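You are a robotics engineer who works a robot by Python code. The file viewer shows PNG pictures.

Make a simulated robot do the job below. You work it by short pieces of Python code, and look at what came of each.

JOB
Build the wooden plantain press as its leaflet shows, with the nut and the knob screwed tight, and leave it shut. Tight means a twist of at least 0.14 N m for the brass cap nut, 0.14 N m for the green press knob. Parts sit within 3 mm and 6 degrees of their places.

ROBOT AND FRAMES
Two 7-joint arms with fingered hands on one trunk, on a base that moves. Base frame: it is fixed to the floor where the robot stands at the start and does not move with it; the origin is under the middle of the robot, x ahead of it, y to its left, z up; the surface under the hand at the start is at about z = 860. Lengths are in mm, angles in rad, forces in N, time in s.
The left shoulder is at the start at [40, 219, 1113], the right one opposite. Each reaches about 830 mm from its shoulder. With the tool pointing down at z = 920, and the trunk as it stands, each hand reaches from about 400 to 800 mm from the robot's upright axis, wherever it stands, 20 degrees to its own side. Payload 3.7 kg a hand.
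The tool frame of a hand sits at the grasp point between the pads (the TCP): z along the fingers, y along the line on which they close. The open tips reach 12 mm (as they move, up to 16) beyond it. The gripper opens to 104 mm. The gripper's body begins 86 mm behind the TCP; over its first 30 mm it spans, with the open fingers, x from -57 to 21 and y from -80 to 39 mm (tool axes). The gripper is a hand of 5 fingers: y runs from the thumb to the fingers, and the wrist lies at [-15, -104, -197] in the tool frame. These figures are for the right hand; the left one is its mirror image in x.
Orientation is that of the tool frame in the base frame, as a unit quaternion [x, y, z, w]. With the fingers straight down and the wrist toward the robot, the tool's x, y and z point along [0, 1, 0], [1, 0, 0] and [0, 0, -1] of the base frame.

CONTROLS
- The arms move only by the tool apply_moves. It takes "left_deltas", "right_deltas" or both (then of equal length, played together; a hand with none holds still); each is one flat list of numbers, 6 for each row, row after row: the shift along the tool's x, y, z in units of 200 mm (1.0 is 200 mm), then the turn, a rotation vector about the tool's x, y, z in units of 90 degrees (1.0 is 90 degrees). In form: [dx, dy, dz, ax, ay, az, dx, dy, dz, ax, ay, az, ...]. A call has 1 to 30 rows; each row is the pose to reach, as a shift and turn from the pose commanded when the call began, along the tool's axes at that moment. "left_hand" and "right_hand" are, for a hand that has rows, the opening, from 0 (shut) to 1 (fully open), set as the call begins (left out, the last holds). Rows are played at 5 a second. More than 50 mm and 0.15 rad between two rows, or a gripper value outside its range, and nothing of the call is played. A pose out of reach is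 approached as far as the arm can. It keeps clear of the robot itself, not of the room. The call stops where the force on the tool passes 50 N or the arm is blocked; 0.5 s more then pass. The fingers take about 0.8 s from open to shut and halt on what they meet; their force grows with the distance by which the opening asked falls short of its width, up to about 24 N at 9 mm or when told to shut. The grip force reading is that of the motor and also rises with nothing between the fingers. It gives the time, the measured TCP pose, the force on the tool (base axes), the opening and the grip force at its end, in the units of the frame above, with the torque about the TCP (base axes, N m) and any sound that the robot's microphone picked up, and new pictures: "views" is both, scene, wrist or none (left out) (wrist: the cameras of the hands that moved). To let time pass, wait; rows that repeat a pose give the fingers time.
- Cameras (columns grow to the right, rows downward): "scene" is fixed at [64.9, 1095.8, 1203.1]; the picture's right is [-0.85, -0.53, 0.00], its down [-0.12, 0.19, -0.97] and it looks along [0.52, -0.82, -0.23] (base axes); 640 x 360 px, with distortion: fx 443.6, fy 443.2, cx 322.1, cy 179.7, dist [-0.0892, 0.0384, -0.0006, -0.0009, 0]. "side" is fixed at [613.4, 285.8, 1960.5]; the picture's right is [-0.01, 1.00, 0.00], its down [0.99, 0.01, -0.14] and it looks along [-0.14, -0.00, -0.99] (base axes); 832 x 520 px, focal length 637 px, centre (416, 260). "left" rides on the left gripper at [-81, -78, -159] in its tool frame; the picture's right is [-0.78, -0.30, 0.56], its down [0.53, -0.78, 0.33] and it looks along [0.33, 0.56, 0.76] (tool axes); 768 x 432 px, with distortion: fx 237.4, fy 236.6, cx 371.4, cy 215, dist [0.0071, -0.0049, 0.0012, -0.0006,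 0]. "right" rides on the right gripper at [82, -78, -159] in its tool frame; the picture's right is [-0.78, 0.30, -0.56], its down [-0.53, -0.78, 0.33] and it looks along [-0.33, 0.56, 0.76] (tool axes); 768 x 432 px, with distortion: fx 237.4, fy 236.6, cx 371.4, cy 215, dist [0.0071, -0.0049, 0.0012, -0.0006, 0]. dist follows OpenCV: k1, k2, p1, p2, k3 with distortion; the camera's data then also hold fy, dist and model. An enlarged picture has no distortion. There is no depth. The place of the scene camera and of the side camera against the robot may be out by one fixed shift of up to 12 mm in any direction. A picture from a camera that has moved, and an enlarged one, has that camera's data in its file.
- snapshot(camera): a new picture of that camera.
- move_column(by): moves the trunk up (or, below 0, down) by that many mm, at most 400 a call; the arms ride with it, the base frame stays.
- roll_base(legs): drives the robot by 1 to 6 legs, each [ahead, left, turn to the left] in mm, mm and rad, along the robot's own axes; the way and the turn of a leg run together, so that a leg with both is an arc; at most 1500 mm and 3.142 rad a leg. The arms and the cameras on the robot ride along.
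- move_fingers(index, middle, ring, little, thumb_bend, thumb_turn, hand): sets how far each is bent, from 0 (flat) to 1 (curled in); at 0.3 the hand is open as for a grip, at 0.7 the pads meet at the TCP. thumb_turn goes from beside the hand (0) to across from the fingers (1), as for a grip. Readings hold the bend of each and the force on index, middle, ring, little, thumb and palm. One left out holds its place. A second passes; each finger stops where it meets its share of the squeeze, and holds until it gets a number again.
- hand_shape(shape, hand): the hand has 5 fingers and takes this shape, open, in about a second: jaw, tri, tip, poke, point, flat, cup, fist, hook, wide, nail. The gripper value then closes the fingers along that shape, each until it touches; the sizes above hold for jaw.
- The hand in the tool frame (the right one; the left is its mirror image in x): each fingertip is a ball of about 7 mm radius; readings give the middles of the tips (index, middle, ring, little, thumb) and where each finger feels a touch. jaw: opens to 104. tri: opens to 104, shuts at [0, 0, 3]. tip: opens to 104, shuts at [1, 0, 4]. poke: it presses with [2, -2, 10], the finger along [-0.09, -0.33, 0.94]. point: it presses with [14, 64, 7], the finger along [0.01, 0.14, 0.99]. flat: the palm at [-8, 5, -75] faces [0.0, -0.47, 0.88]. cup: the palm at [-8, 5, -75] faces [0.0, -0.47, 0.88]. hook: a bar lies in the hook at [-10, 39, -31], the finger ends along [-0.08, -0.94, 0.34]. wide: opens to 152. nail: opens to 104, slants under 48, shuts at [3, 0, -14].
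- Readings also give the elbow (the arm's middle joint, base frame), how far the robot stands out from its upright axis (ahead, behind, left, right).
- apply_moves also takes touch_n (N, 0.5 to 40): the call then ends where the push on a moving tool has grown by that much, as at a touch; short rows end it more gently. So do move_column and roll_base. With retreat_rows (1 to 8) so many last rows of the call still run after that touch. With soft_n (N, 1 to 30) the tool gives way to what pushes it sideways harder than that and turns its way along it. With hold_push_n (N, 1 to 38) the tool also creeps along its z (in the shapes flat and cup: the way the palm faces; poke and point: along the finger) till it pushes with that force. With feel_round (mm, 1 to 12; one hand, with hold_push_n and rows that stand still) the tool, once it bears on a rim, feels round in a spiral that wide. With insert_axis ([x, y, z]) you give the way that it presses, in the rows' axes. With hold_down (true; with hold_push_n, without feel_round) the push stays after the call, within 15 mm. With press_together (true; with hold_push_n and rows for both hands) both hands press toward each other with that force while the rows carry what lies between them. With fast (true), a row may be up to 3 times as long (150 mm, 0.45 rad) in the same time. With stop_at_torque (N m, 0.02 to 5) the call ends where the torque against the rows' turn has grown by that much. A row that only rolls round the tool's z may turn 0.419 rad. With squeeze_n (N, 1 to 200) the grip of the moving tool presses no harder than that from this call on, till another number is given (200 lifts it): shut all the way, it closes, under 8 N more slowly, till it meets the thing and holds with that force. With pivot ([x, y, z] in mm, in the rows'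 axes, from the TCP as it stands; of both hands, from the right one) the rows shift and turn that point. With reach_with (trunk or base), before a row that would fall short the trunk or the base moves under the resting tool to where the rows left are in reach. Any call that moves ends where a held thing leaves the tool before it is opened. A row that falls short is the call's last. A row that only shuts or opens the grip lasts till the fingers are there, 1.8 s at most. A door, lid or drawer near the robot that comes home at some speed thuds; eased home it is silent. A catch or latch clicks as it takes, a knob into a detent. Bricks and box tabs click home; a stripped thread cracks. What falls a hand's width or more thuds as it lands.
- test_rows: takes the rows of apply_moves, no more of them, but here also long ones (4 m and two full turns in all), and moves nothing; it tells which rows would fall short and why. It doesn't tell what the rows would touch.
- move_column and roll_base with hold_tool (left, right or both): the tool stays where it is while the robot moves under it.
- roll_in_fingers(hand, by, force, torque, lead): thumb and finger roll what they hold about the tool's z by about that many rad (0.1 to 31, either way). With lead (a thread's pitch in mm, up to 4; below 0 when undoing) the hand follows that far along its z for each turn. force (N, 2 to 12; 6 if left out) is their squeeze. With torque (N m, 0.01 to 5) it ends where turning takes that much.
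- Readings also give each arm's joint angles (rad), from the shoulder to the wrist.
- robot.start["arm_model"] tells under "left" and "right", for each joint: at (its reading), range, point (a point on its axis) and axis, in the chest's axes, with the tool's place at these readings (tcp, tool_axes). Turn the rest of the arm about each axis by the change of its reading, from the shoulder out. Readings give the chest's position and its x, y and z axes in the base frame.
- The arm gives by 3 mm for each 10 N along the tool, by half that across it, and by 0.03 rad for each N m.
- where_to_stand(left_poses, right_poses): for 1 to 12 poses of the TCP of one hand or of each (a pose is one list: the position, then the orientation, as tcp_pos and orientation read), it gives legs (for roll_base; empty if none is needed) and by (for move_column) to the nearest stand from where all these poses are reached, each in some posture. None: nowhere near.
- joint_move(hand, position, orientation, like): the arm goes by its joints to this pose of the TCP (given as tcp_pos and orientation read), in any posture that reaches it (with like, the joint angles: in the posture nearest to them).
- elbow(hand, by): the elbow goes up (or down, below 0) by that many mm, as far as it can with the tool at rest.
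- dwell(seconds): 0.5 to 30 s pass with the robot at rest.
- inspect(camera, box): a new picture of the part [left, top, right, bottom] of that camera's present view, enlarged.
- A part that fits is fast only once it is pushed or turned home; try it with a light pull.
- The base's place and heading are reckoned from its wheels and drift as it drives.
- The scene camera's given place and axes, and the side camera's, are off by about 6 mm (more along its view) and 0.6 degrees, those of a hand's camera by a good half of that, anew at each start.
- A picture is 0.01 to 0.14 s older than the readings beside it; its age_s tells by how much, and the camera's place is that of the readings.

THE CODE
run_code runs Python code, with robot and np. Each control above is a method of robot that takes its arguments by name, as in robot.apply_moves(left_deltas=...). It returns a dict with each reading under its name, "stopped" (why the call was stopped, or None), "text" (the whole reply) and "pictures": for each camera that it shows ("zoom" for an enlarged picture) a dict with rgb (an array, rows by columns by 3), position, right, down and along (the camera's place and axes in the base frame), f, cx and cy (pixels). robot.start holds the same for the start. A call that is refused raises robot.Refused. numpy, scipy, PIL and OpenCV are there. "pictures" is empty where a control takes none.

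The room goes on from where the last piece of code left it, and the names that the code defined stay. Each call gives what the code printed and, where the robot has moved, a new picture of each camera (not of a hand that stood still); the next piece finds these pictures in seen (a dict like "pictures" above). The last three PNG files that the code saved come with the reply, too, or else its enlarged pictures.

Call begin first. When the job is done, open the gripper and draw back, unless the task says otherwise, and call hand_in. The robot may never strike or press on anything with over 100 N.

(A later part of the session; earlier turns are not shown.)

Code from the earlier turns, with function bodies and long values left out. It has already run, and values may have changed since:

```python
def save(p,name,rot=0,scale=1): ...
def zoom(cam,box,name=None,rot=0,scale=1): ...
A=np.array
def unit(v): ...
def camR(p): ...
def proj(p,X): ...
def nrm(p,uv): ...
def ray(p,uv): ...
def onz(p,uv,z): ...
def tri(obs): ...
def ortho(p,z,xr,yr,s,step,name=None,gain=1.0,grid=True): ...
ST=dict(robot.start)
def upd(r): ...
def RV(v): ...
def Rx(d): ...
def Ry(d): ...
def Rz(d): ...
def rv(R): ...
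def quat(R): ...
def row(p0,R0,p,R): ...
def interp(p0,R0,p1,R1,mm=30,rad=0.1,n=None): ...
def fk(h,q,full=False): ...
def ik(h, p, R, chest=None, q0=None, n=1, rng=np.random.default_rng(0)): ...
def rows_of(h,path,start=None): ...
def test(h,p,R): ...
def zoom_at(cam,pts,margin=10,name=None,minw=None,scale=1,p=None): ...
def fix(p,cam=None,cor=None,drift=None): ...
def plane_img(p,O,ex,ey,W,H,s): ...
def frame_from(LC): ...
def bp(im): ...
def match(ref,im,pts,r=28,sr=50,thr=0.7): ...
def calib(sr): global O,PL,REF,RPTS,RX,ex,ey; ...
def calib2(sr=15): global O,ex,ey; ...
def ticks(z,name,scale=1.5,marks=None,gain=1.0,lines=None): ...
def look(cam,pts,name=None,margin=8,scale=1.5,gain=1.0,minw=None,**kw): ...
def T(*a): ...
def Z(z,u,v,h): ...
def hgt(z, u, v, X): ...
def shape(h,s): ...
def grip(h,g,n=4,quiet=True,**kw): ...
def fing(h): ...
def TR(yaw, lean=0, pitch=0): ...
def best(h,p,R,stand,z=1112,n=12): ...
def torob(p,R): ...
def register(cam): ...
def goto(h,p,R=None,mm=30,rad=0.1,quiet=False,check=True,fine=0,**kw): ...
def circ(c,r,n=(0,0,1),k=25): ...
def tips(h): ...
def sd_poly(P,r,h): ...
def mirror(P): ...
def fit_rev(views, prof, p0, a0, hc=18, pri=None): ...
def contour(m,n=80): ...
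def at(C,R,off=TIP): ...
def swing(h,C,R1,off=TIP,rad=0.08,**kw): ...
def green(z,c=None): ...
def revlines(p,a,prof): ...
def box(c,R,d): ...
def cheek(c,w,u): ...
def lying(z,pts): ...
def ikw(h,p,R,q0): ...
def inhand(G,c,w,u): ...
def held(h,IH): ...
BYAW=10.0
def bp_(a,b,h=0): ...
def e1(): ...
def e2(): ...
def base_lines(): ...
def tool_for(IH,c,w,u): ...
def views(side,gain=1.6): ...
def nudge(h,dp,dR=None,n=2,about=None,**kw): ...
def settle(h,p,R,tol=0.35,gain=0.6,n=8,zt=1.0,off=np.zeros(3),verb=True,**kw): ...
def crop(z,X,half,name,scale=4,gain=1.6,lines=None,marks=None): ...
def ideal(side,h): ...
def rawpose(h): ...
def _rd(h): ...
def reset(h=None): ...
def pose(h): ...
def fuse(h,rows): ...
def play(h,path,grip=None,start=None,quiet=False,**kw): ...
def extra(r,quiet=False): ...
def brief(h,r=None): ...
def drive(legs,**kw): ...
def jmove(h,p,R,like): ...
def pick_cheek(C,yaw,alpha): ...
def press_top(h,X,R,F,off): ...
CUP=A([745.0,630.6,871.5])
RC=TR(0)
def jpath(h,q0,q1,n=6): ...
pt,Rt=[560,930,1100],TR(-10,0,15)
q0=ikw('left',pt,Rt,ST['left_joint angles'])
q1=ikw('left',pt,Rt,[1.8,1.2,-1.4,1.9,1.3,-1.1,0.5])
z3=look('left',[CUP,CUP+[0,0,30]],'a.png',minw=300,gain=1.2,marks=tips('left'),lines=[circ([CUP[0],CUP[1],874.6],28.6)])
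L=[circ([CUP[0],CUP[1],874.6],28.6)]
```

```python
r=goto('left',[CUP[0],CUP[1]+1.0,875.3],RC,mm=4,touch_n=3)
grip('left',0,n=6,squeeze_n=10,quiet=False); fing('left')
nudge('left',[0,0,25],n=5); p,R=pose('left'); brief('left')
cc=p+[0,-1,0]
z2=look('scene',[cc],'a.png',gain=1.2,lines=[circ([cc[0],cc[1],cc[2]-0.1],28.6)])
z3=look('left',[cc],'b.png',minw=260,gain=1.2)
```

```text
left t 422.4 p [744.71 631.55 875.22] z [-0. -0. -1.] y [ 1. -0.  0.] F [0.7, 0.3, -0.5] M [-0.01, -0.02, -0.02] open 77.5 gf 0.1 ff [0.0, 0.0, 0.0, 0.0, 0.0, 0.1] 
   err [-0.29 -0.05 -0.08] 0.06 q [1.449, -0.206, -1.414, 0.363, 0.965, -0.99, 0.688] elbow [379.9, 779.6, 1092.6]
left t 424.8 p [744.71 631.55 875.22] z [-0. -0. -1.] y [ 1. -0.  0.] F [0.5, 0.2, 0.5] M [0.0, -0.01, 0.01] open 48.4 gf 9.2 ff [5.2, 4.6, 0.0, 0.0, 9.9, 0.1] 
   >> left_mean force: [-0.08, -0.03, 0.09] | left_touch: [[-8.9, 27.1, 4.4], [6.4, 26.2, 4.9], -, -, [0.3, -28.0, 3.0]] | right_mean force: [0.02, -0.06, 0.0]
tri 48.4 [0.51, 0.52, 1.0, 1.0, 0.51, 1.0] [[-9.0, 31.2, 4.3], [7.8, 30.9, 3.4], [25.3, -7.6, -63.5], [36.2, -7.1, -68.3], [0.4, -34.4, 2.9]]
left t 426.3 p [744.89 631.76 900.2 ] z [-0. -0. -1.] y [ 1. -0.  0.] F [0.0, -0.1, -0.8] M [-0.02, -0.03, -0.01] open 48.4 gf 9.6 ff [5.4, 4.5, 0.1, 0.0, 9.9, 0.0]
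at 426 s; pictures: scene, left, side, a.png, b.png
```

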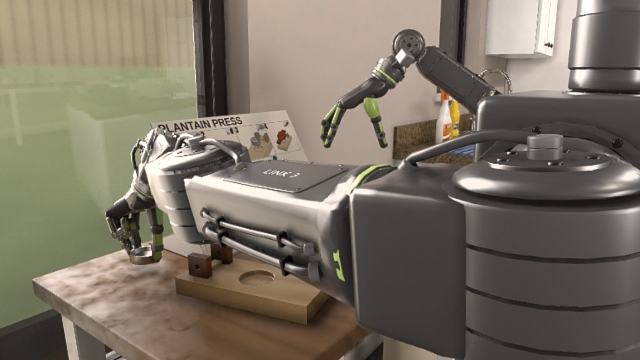

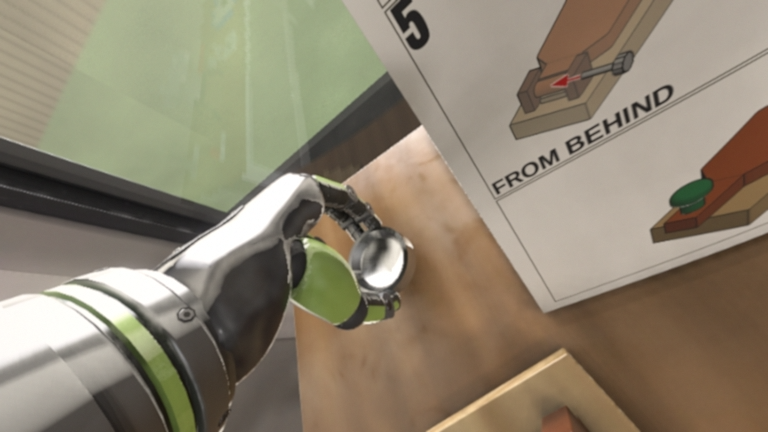

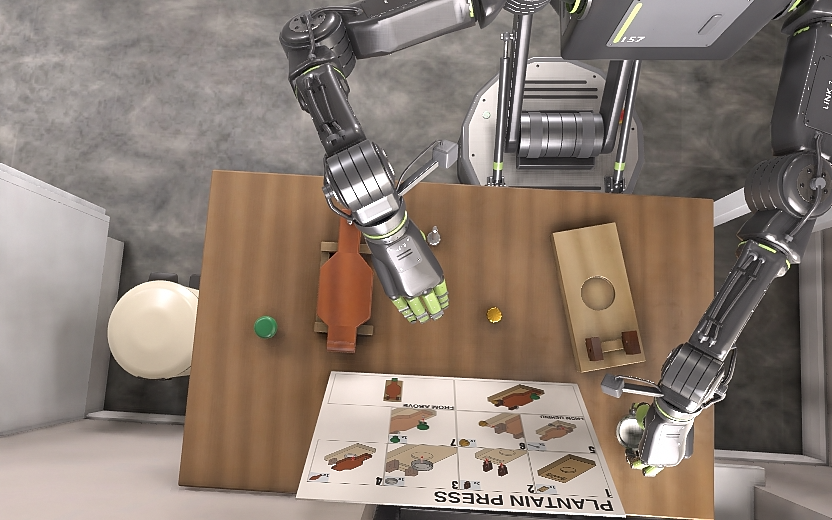

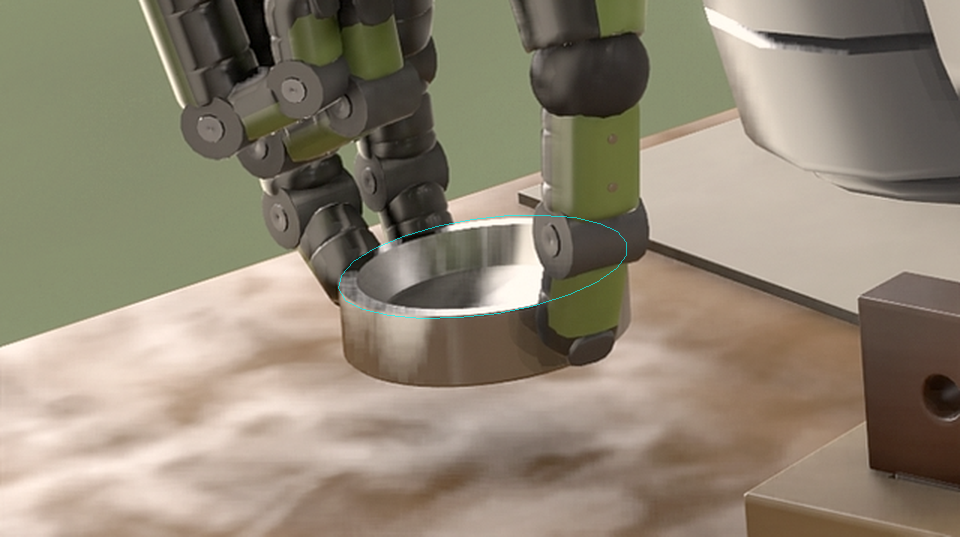

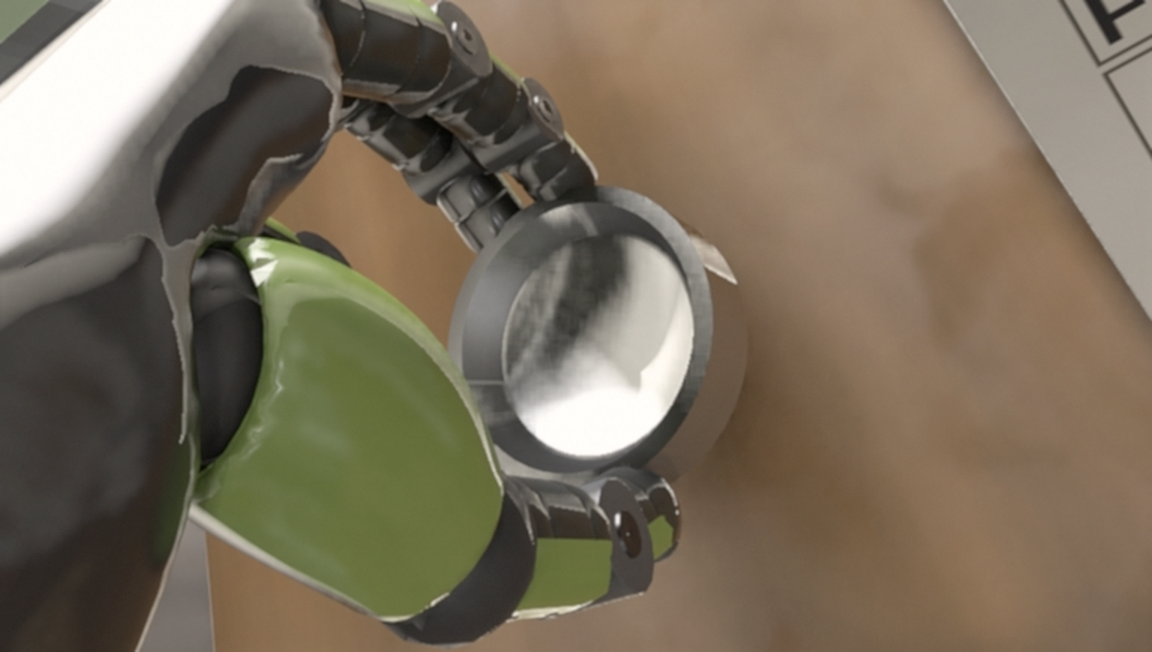

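```python
nudge('left',[0,0,75],n=5)
RC2=TR(-15)
off=A([-1.0,-0.5,0])  # cup's rim centre in the tool frame
goto('left',at(bp_(-5,0,85),RC2,off),RC2,mm=20)
goto('left',at(bp_(-5,0,35),RC2,off),RC2,mm=10,quiet=True)
goto('left',at(bp_(-5,0,19.3),RC2,off),RC2,mm=4,touch_n=3)
def cupviews(h):
    c=bp_(-5,0); L=[circ(c,29.5),circ(c+[0,0,h],28.6),circ(c+[0,0,h+15.3],28.6)]
    return look('scene',[c],'a.png',gain=1.2,lines=L),look('side',[c],'b.png',gain=1.2,lines=L),look('left',[c],'c.png',minw=220,gain=1.2)
z2,z1,z3=cupviews(4)
```

```text
left t 431.3 p [516.53 584.55 974.37] z [-0. -0. -1.] y [ 0.97 -0.26 -0.  ] F [0.4, 0.3, -0.5] M [0.01, 0.02, 0.02] open 48.2 gf 10.1 ff [5.3, 5.0, 0.0, 0.0, 10.1, 0.0] 
   err [ 0.41 -0.12 -0.03] 0.05 q [1.597, 0.204, -1.445, 1.745, 1.002, -1.497, 1.267] elbow [391.2, 908.8, 1135.5]
left t 433.9 p [515.93 584.75 908.74] z [-0. -0. -1.] y [ 0.97 -0.26 -0.  ] F [0.7, -0.5, -0.3] M [-0.03, 0.02, 0.0] open 48.2 gf 10.4 ff [5.2, 4.9, 0.0, 0.0, 9.9, 0.0] 
   err [-0.19  0.08  0.04] 0.03 q [1.48, 0.215, -1.532, 1.765, 0.866, -1.426, 1.319] elbow [389.1, 914.4, 1101.4]
at 434 s; pictures: scene, left, side, a.png, b.png, c.png
```

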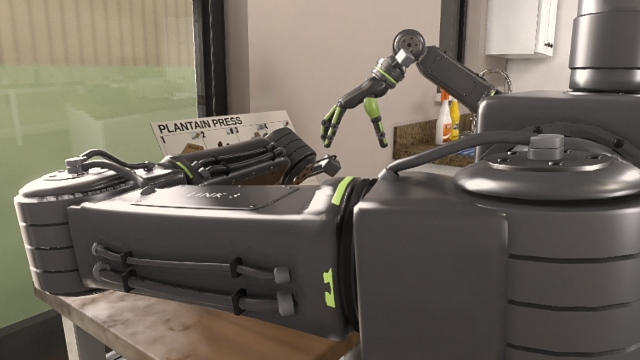

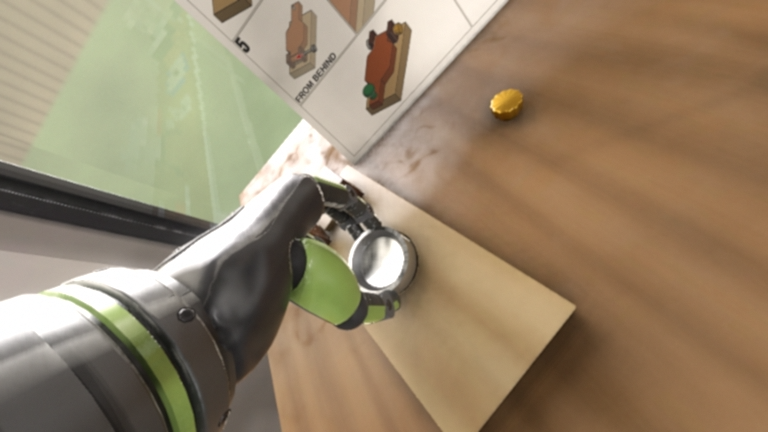

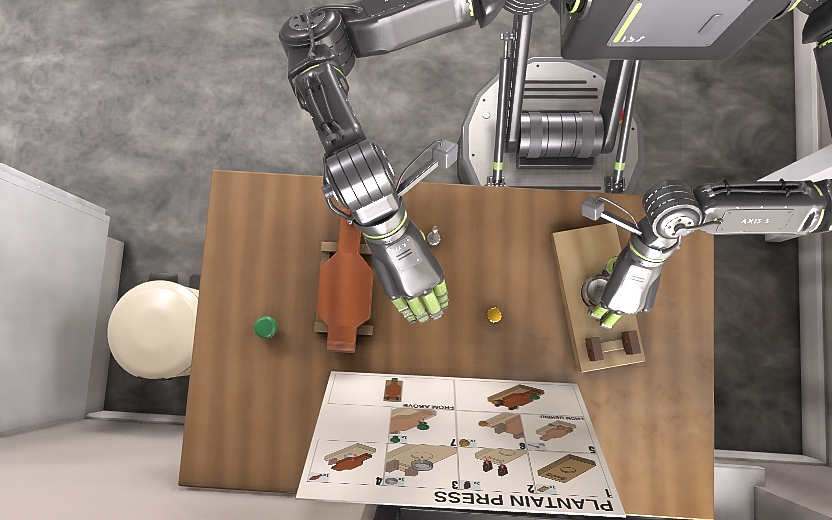

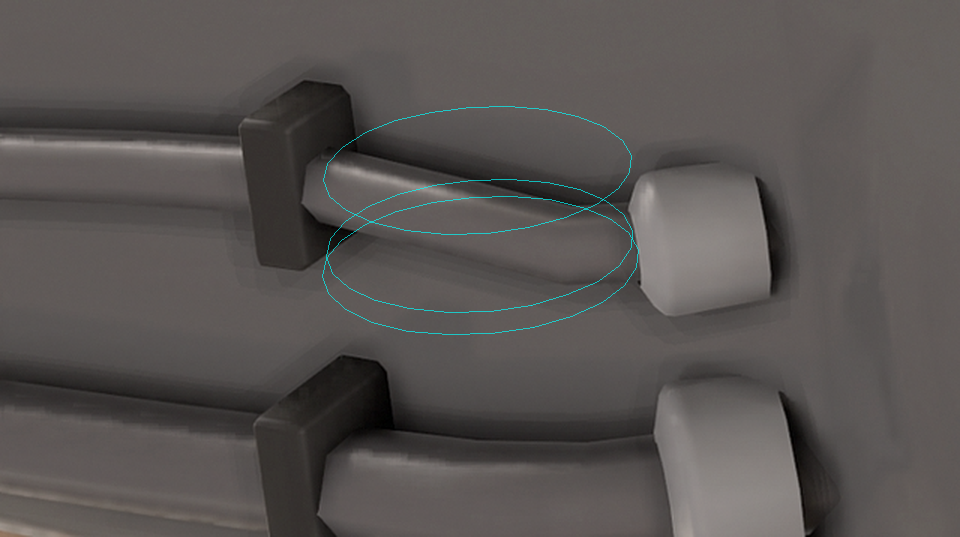

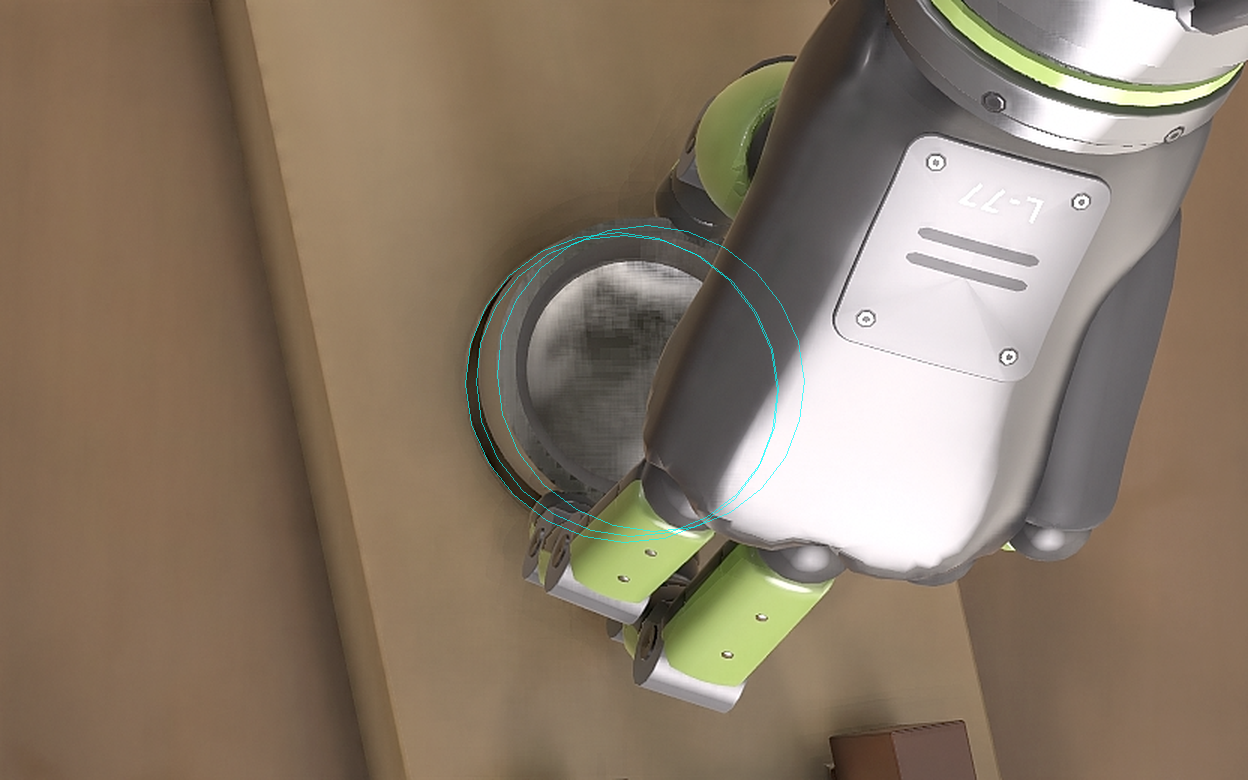

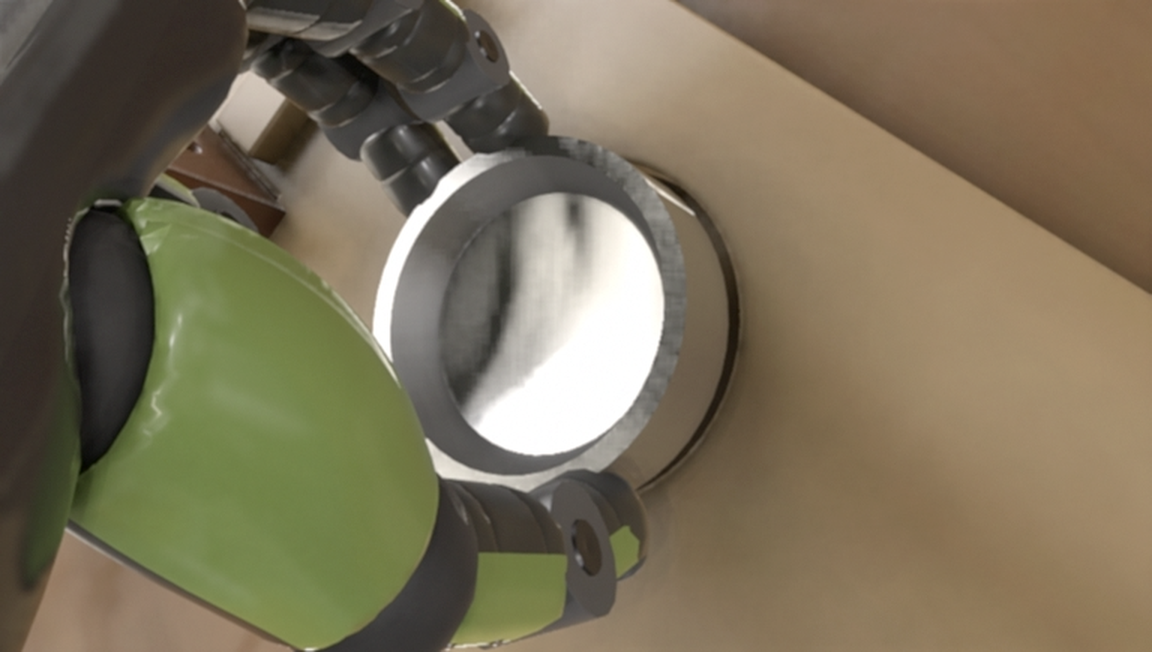

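```python
nudge('left',[1.2,-0.2,-1],n=2)
r=nudge('left',[0,0,-10],n=12,touch_n=3); brief('left'); print('cup bottom over base',pose('left')[0][2]-15.3-889.4)
c=bp_(-5,0); z1=look('side',[c],'b.png',gain=1.4);z3=look('left',[c],'c.png',minw=220,gain=1.2)
```

```text
left t 437.2 p [517.96 584.01 902.4 ] z [-0. -0. -1.] y [ 0.97 -0.26  0.  ] F [0.0, 0.5, 1.2] M [0.02, -0.04, 0.04] open 47.9 gf 10.2 ff [5.4, 5.9, 0.0, 0.1, 10.1, 0.1] STOP stopped in row 11 (left hand): the force on the tool changed by as much as was asked; the 
   >> left_touch: [[-7.6, 27.6, 4.3], [9.0, 25.4, 6.5], -, -, [-0.1, -29.1, 3.1]]
left t 437.2 p [517.96 584.01 902.4 ] z [-0. -0. -1.] y [ 0.97 -0.26  0.  ] F [0.0, 0.5, 1.2] M [0.02, -0.04, 0.04] open 47.9 gf 10.2 ff [5.4, 5.9, 0.0, 0.1, 10.1, 0.1] STOP stopped in row 11 (left hand): the force on the tool changed by as much as was asked; the 
cup bottom over base -2.2999999999999545
at 437 s; pictures: scene, left, side, b.png, c.png
```

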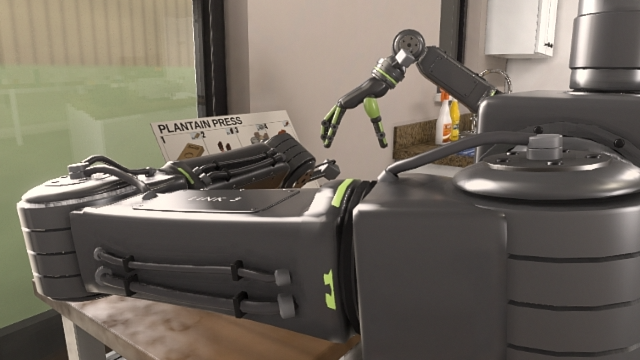

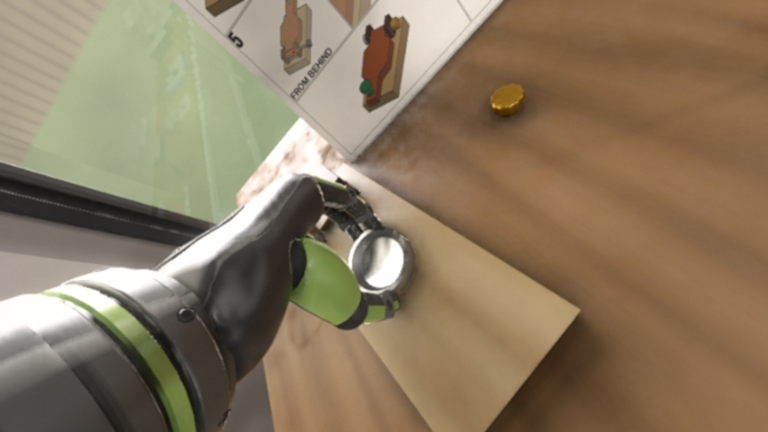

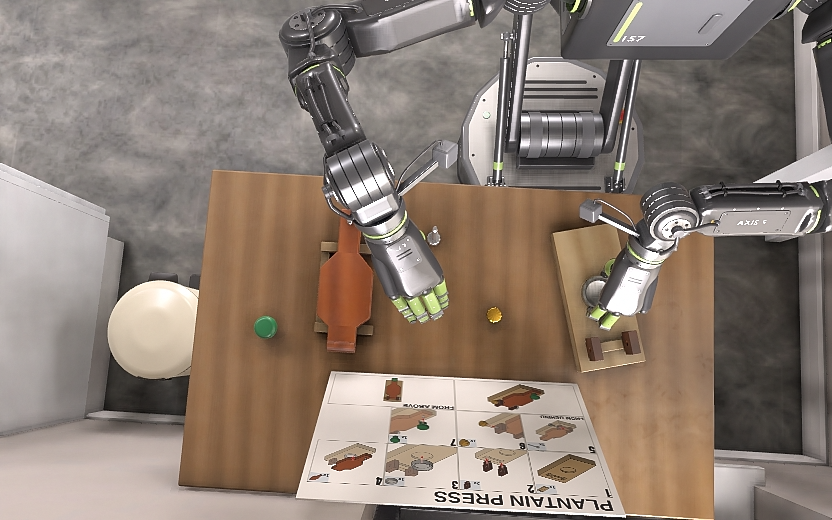

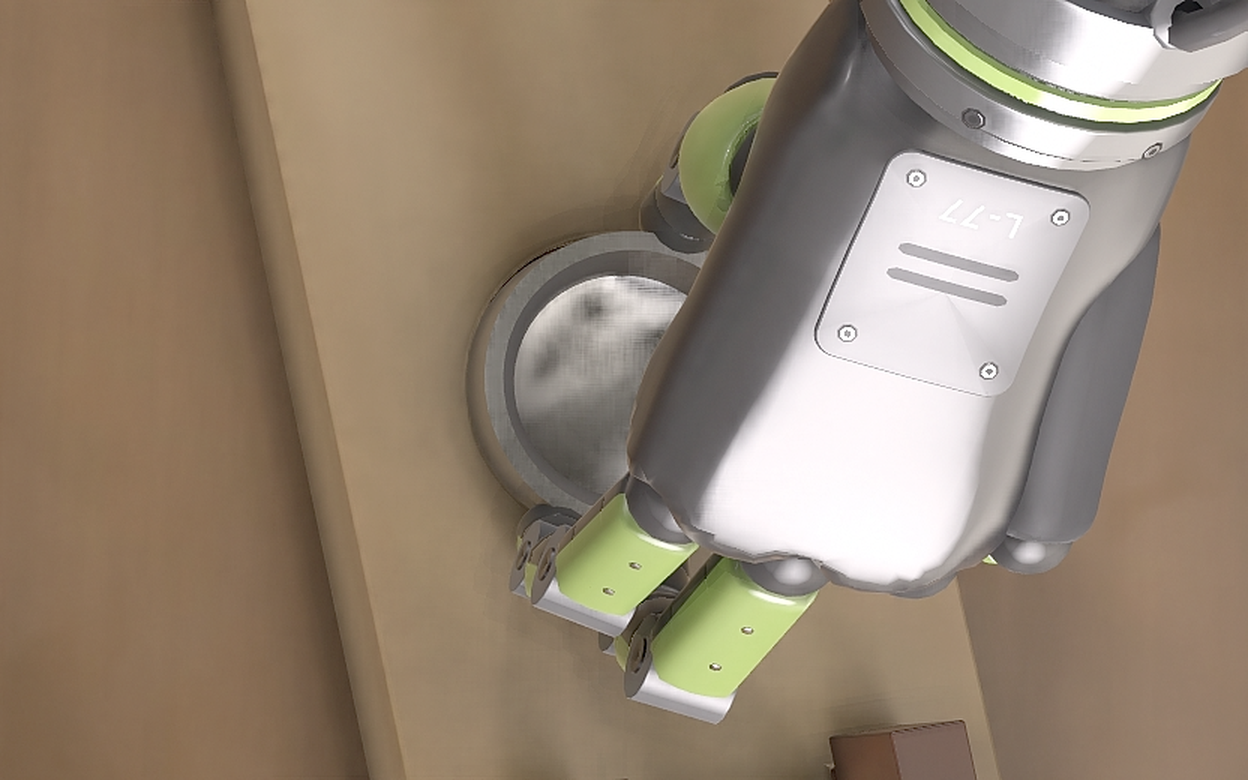

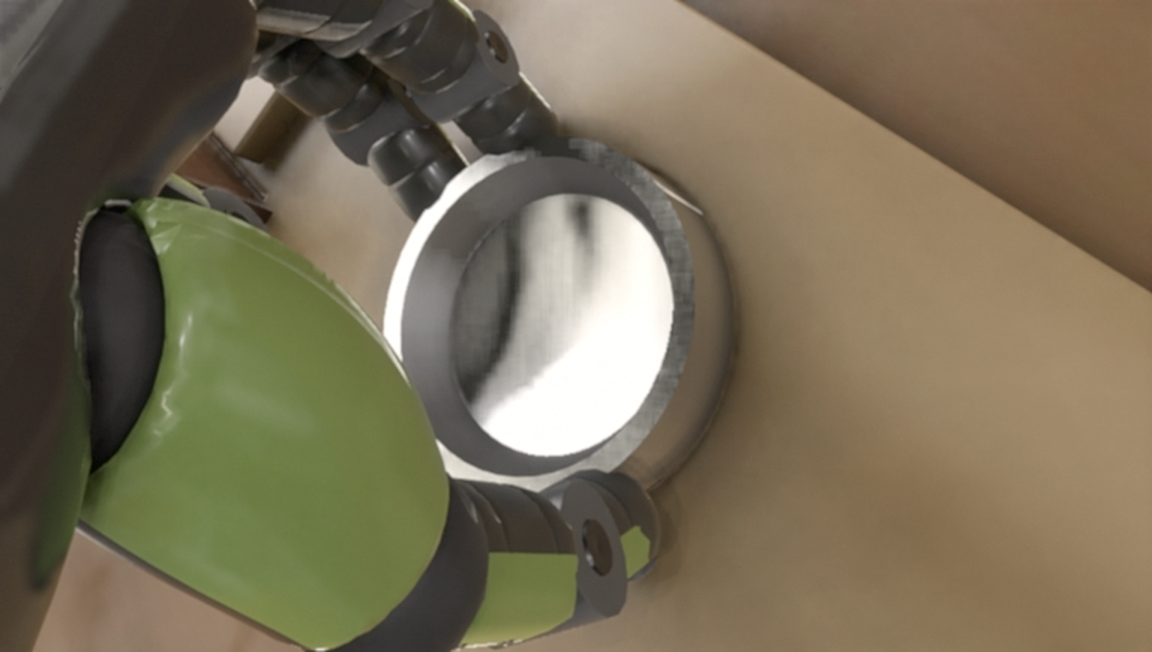

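```python
nudge('left',[0,0,0.5],n=1)
grip('left',0.68,n=5,quiet=False)
nudge('left',[0,0,60],n=6)
z3=look('left',[c],'c.png',minw=180,gain=1.2)
shape('left','poke')
POKEL=A([-2,-2,10.])
Rp=TR(-15,0,10)
goto('left',at(c+[0,0,25],Rp,POKEL),Rp,mm=10,quiet=True)
r=nudge('left',[0,0,-32],n=22,touch_n=2); print('floor at',pose('left')[0]+pose('left')[1]@POKEL-c)
r=nudge('left',[0,0,-12],n=12,touch_n=12); print('floor at',pose('left')[0]+pose('left')[1]@POKEL-c)
nudge('left',[0,0,60],n=6)
goto('left',[540,760,1020],TR(-30,0,10),mm=25)
L=[circ(c+[0,0,8],28.6)]
z3=look('left',[c],'a.png',gain=1.2,lines=L); z1=look('side',[c],'b.png',gain=1.2,lines=L+base_lines())
```

```text
left t 439.4 p [517.71 583.55 902.05] z [-0. -0. -1.] y [ 0.97 -0.26  0.  ] F [0.4, -0.8, 0.4] M [0.02, -0.04, 0.02] open 72.2 gf 0.0 ff [0.1, 0.2, 0.0, 0.0, 0.1, 0.0] 
   >> left_mean force: [0.14, 0.16, 0.43] | right_mean force: [-0.24, 0.22, -0.06]
left t 448.9 p [517.15 585.8  895.  ] z [ 0.17 -0.04 -0.98] y [ 0.95 -0.26  0.17] F [-0.9, 0.2, 2.4] M [0.03, -0.05, 0.04] open 0.0 gf 0.2 ff [1.5, 0.0, 0.0, 0.0, 0.0, 0.0] STOP stopped in row 22 (left hand): the force on the tool changed by as much as was asked; the 
   >> left_touch: [[-5.1, 3.5, 11.5], -, -, -, -]
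floor at [ 1.05  0.12 -4.6 ]
left t 451.2 p [516.15 586.4  896.7 ] z [ 0.18 -0.05 -0.98] y [ 0.95 -0.25  0.19] F [1.4, -0.1, 2.5] M [0.01, -0.03, 0.01] open 0.0 gf 0.1 ff [2.3, 0.0, 0.0, 0.1, 0.1, 0.1] STOP stopped in row 9 (left hand): the force on the tool changed by as much as was asked; the c
   >> left_touch: [[-4.9, 4.6, 12.0], -, -, -, -]
floor at [ 0.16  0.67 -2.9 ]
left t 454.9 p [ 540.24  760.51 1020.17] z [ 0.15 -0.09 -0.98] y [ 0.85 -0.49  0.17] F [0.3, 0.1, 0.0] M [-0.03, -0.01, 0.0] open 0.0 gf 0.1 ff [0.0, 0.0, 0.0, 0.1, 0.1, 0.0] 
   err [0.24 0.51 0.17] 0.04 q [1.581, 0.857, -1.356, 2.021, 1.161, -1.119, 0.721] elbow [300.3, 1090.3, 1137.7]
at 455 s; pictures: scene, left, side, c.png, a.png, b.png
```

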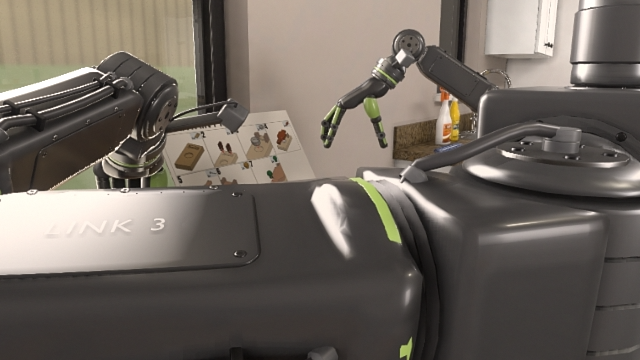

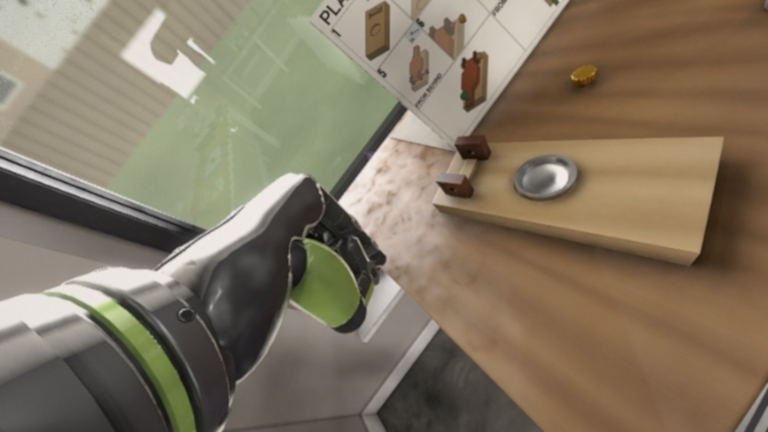

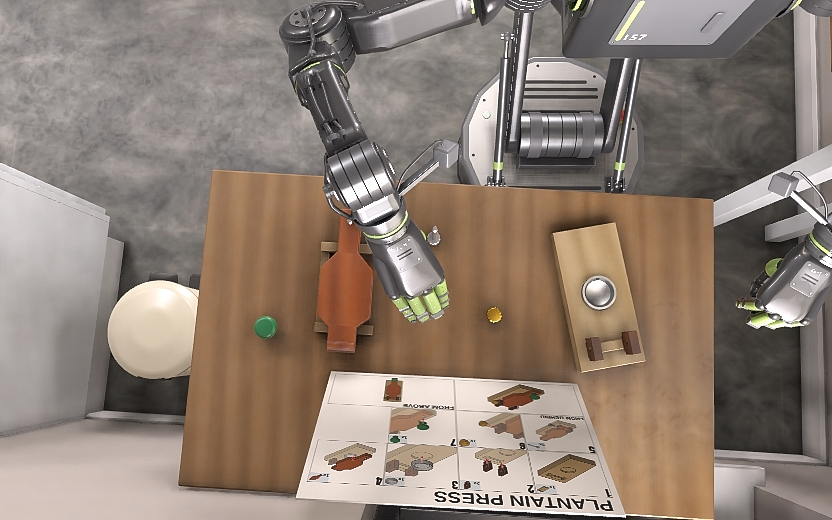

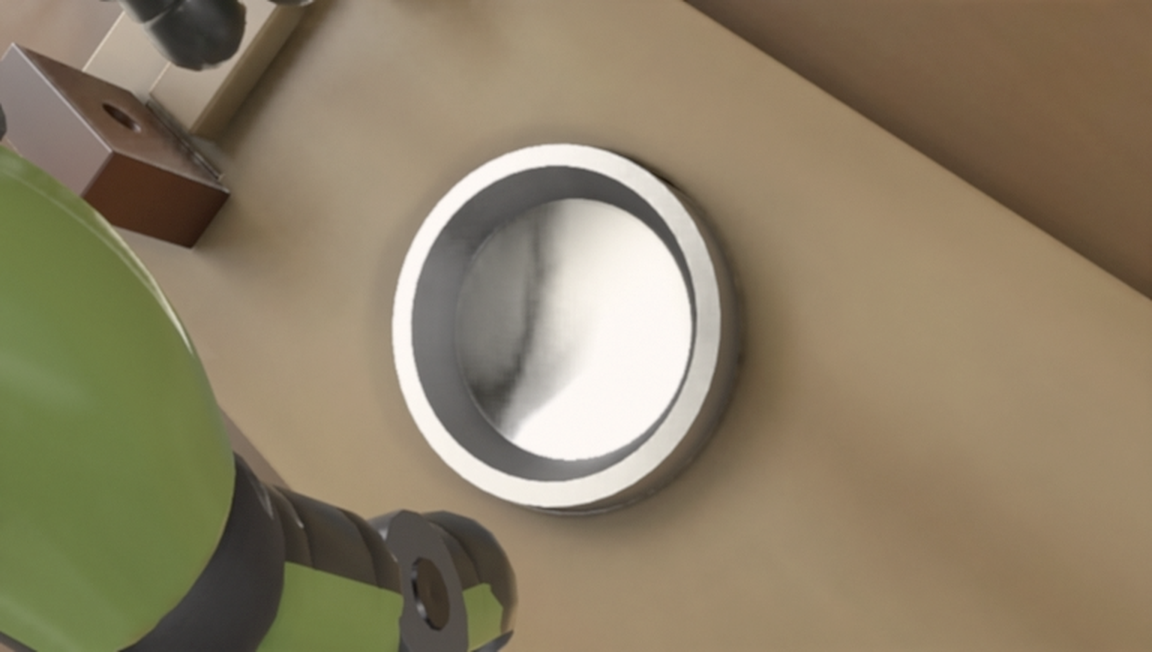

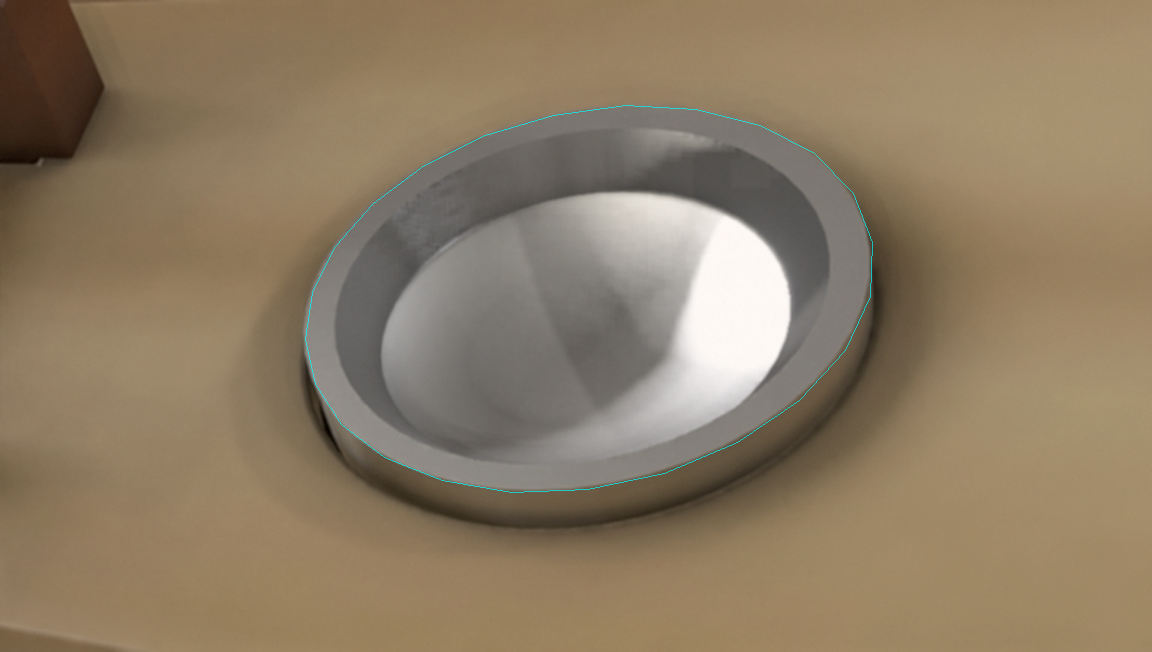

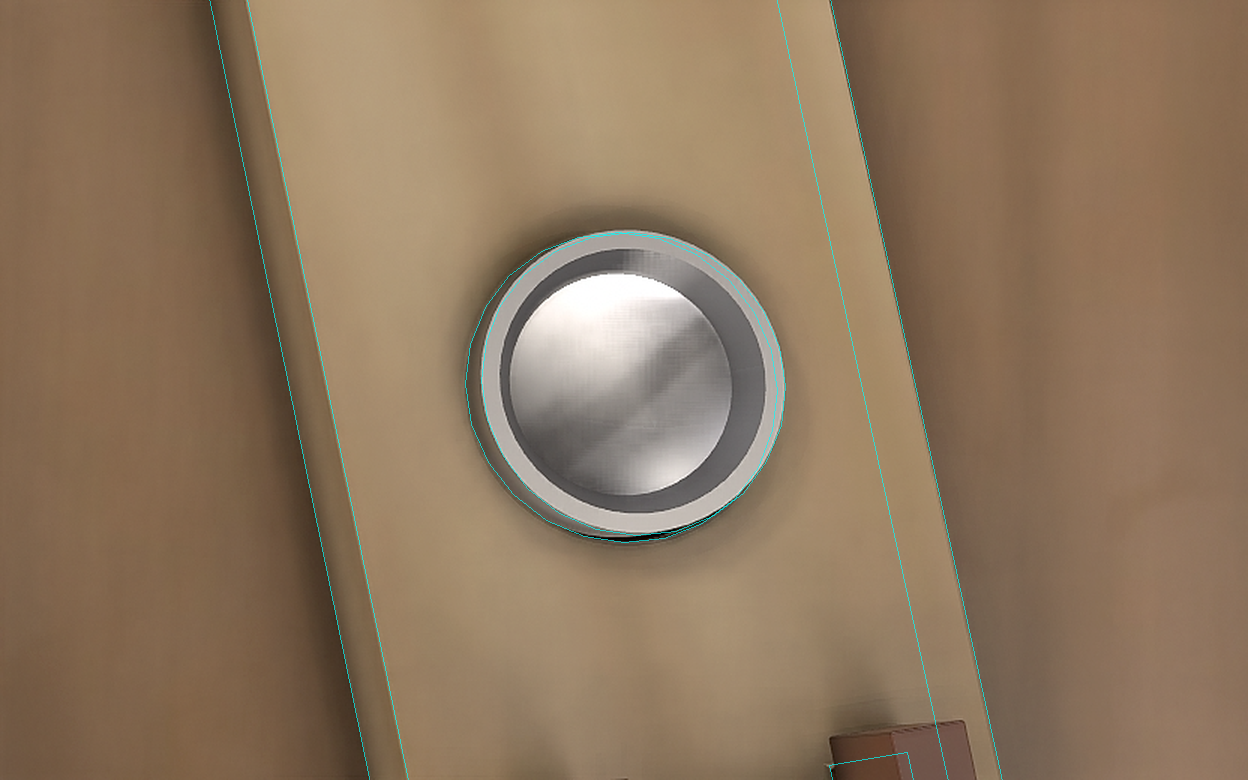

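```python
goto('left',[540,900,1080],TR(-30,0,10),mm=25,quiet=True)
shape('right','wide'); fing('right')
for g in(0.85,0.72): grip('right',g); fing('right')
grip('right',1.0)
q=ST['right_joint angles']
for n,p,R in[('base',bp_(-20,0,-12),TR(100)),('base2',[465,585,877],TR(88)),('lever',[506,154,887],TR(87)),('leverplace',[470,585,911],TR(88))]:
    print(n); ikw('right',p,R,q); print('   ',best('right',*torob(p,R),ST['chest position'][:2],ST['chest position'][2],n=8))
print(test('right',bp_(-20,0,110),TR(100)))
```

```text
wide 125.7 [0.14, 0.17, 0.14, 0.03, 0.0, 0.85] [[5.9, 82.0, -13.2], [-11.2, 82.8, -12.7], [-28.7, 80.7, -15.4], [-44.7, 75.0, -34.3], [1.1, -82.7, -14.1]]
wide 129.6 [0.23, 0.23, 0.21, 0.14, 0.0, 1.0] [[6.1, 71.5, -4.8], [-10.6, 72.6, -4.2], [-26.5, 72.5, -8.5], [-42.9, 67.9, -27.8], [0.5, -71.4, -4.3]]
wide 110.3 [0.29, 0.28, 0.28, 0.29, 0.38, 0.97] [[6.0, 61.2, 1.4], [-11.1, 62.8, 3.3], [-27.6, 61.7, -0.2], [-42.8, 59.3, -21.2], [0.3, -62.1, 0.3]]
base
ik 0.0 [ 1.09  0.56 -1.04  1.56  1.65 -1.4  -0.88] [ 327.  270. 1012.] 0.61
    margin 0.61 q [ 1.09  0.56 -1.03  1.57  1.65 -1.4  -0.88] elbow [ 327.  270. 1012.]
base2
ik 0.0 [ 1.05  0.67 -1.06  1.82  1.53 -1.26 -0.54] [ 304.  240. 1009.] 0.69
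    margin 0.68 q [ 1.04  0.67 -1.06  1.83  1.53 -1.26 -0.54] elbow [ 305.  240. 1009.]
lever
ik 0.0001 [ 1.14  1.01 -0.81  0.74  1.76 -1.83 -1.78] [ 246.  163. 1067.] 0.18
    margin 0.18 q [ 1.13  1.01 -0.8   0.75  1.76 -1.83 -1.77] elbow [ 245.  163. 1067.]
leverplace
ik 0.0 [ 1.11  0.66 -1.03  1.82  1.58 -1.32 -0.51] [ 314.  243. 1024.] 0.69
    margin 0.69 q [ 1.11  0.66 -1.03  1.82  1.58 -1.31 -0.51] elbow [ 314.  243. 1024.]
every row is in reach
right fingertips at the last pose, as now bent (base frame): [[478.0, 652.0, 1013.0], [495.0, 656.0, 1013.0], [512.0, 659.0, 1016.0], [530.0, 656.0, 1037.0], [513.0, 489.0, 1014.0]]
at 463 s; pictures: scene, right, left, side
```

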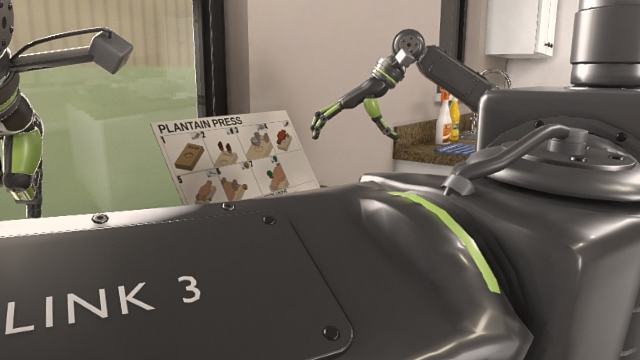

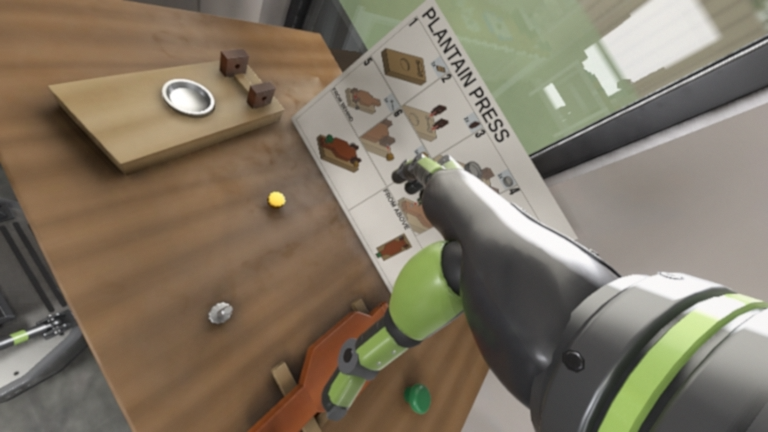

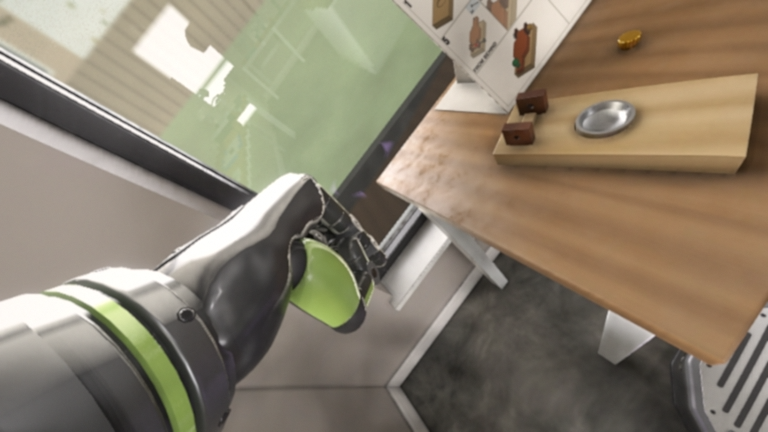

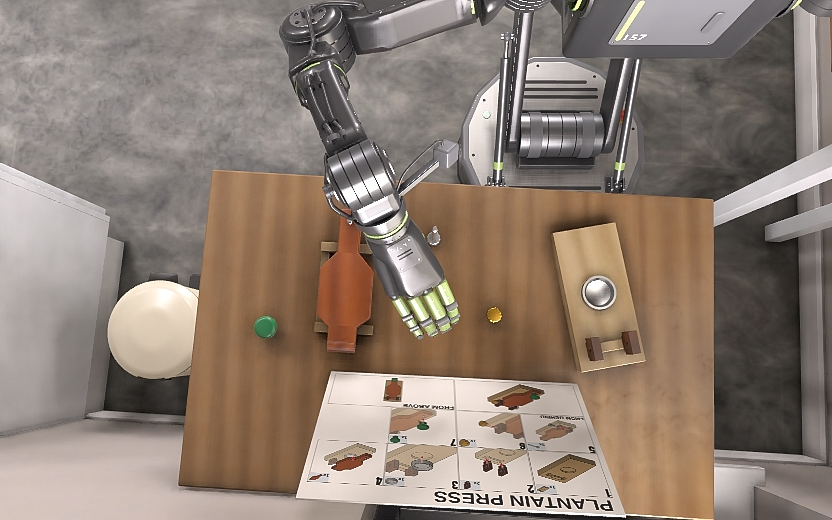

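```python
grip('right',0.9)
Rb=TR(BYAW+90)
goto('right',bp_(-15,0,120),Rb,mm=25,rad=0.09)
goto('right',bp_(-15,0,25),Rb,mm=12,quiet=True)
r=goto('right',bp_(-15,0,-13),Rb,mm=4,touch_n=4)
z3=look('right',[bp_(0,60),bp_(0,-60)],'a.png',minw=400,gain=1.2)
```

```text
right t 468.1 p [ 505.71  581.95 1008.77] z [-0.  0. -1.] y [-0.18  0.98  0.  ] F [0.0, 0.8, 0.0] M [0.02, -0.03, -0.02] open 135.8 gf 0.0 ff [0.0, 0.0, 0.0, 0.0, 0.0, 0.0] 
   err [ 0.18 -0.15 -0.63] 0.14 q [1.318, 0.518, -0.939, 1.532, 1.78, -1.595, -0.75] elbow [350.1, 282.5, 1076.7]
right t 472.6 p [505.26 582.01 876.3 ] z [-0. -0. -1.] y [-0.17  0.98  0.  ] F [0.1, 0.3, 0.7] M [-0.01, -0.01, 0.0] open 135.8 gf 0.1 ff [0.1, 0.1, 0.0, 0.0, 0.0, 0.1] 
   err [-0.26 -0.09 -0.1 ] 0.05 q [1.068, 0.545, -1.002, 1.545, 1.63, -1.417, -0.897] elbow [325.8, 277.0, 1009.0]
at 473 s; pictures: scene, right, side, a.png
```

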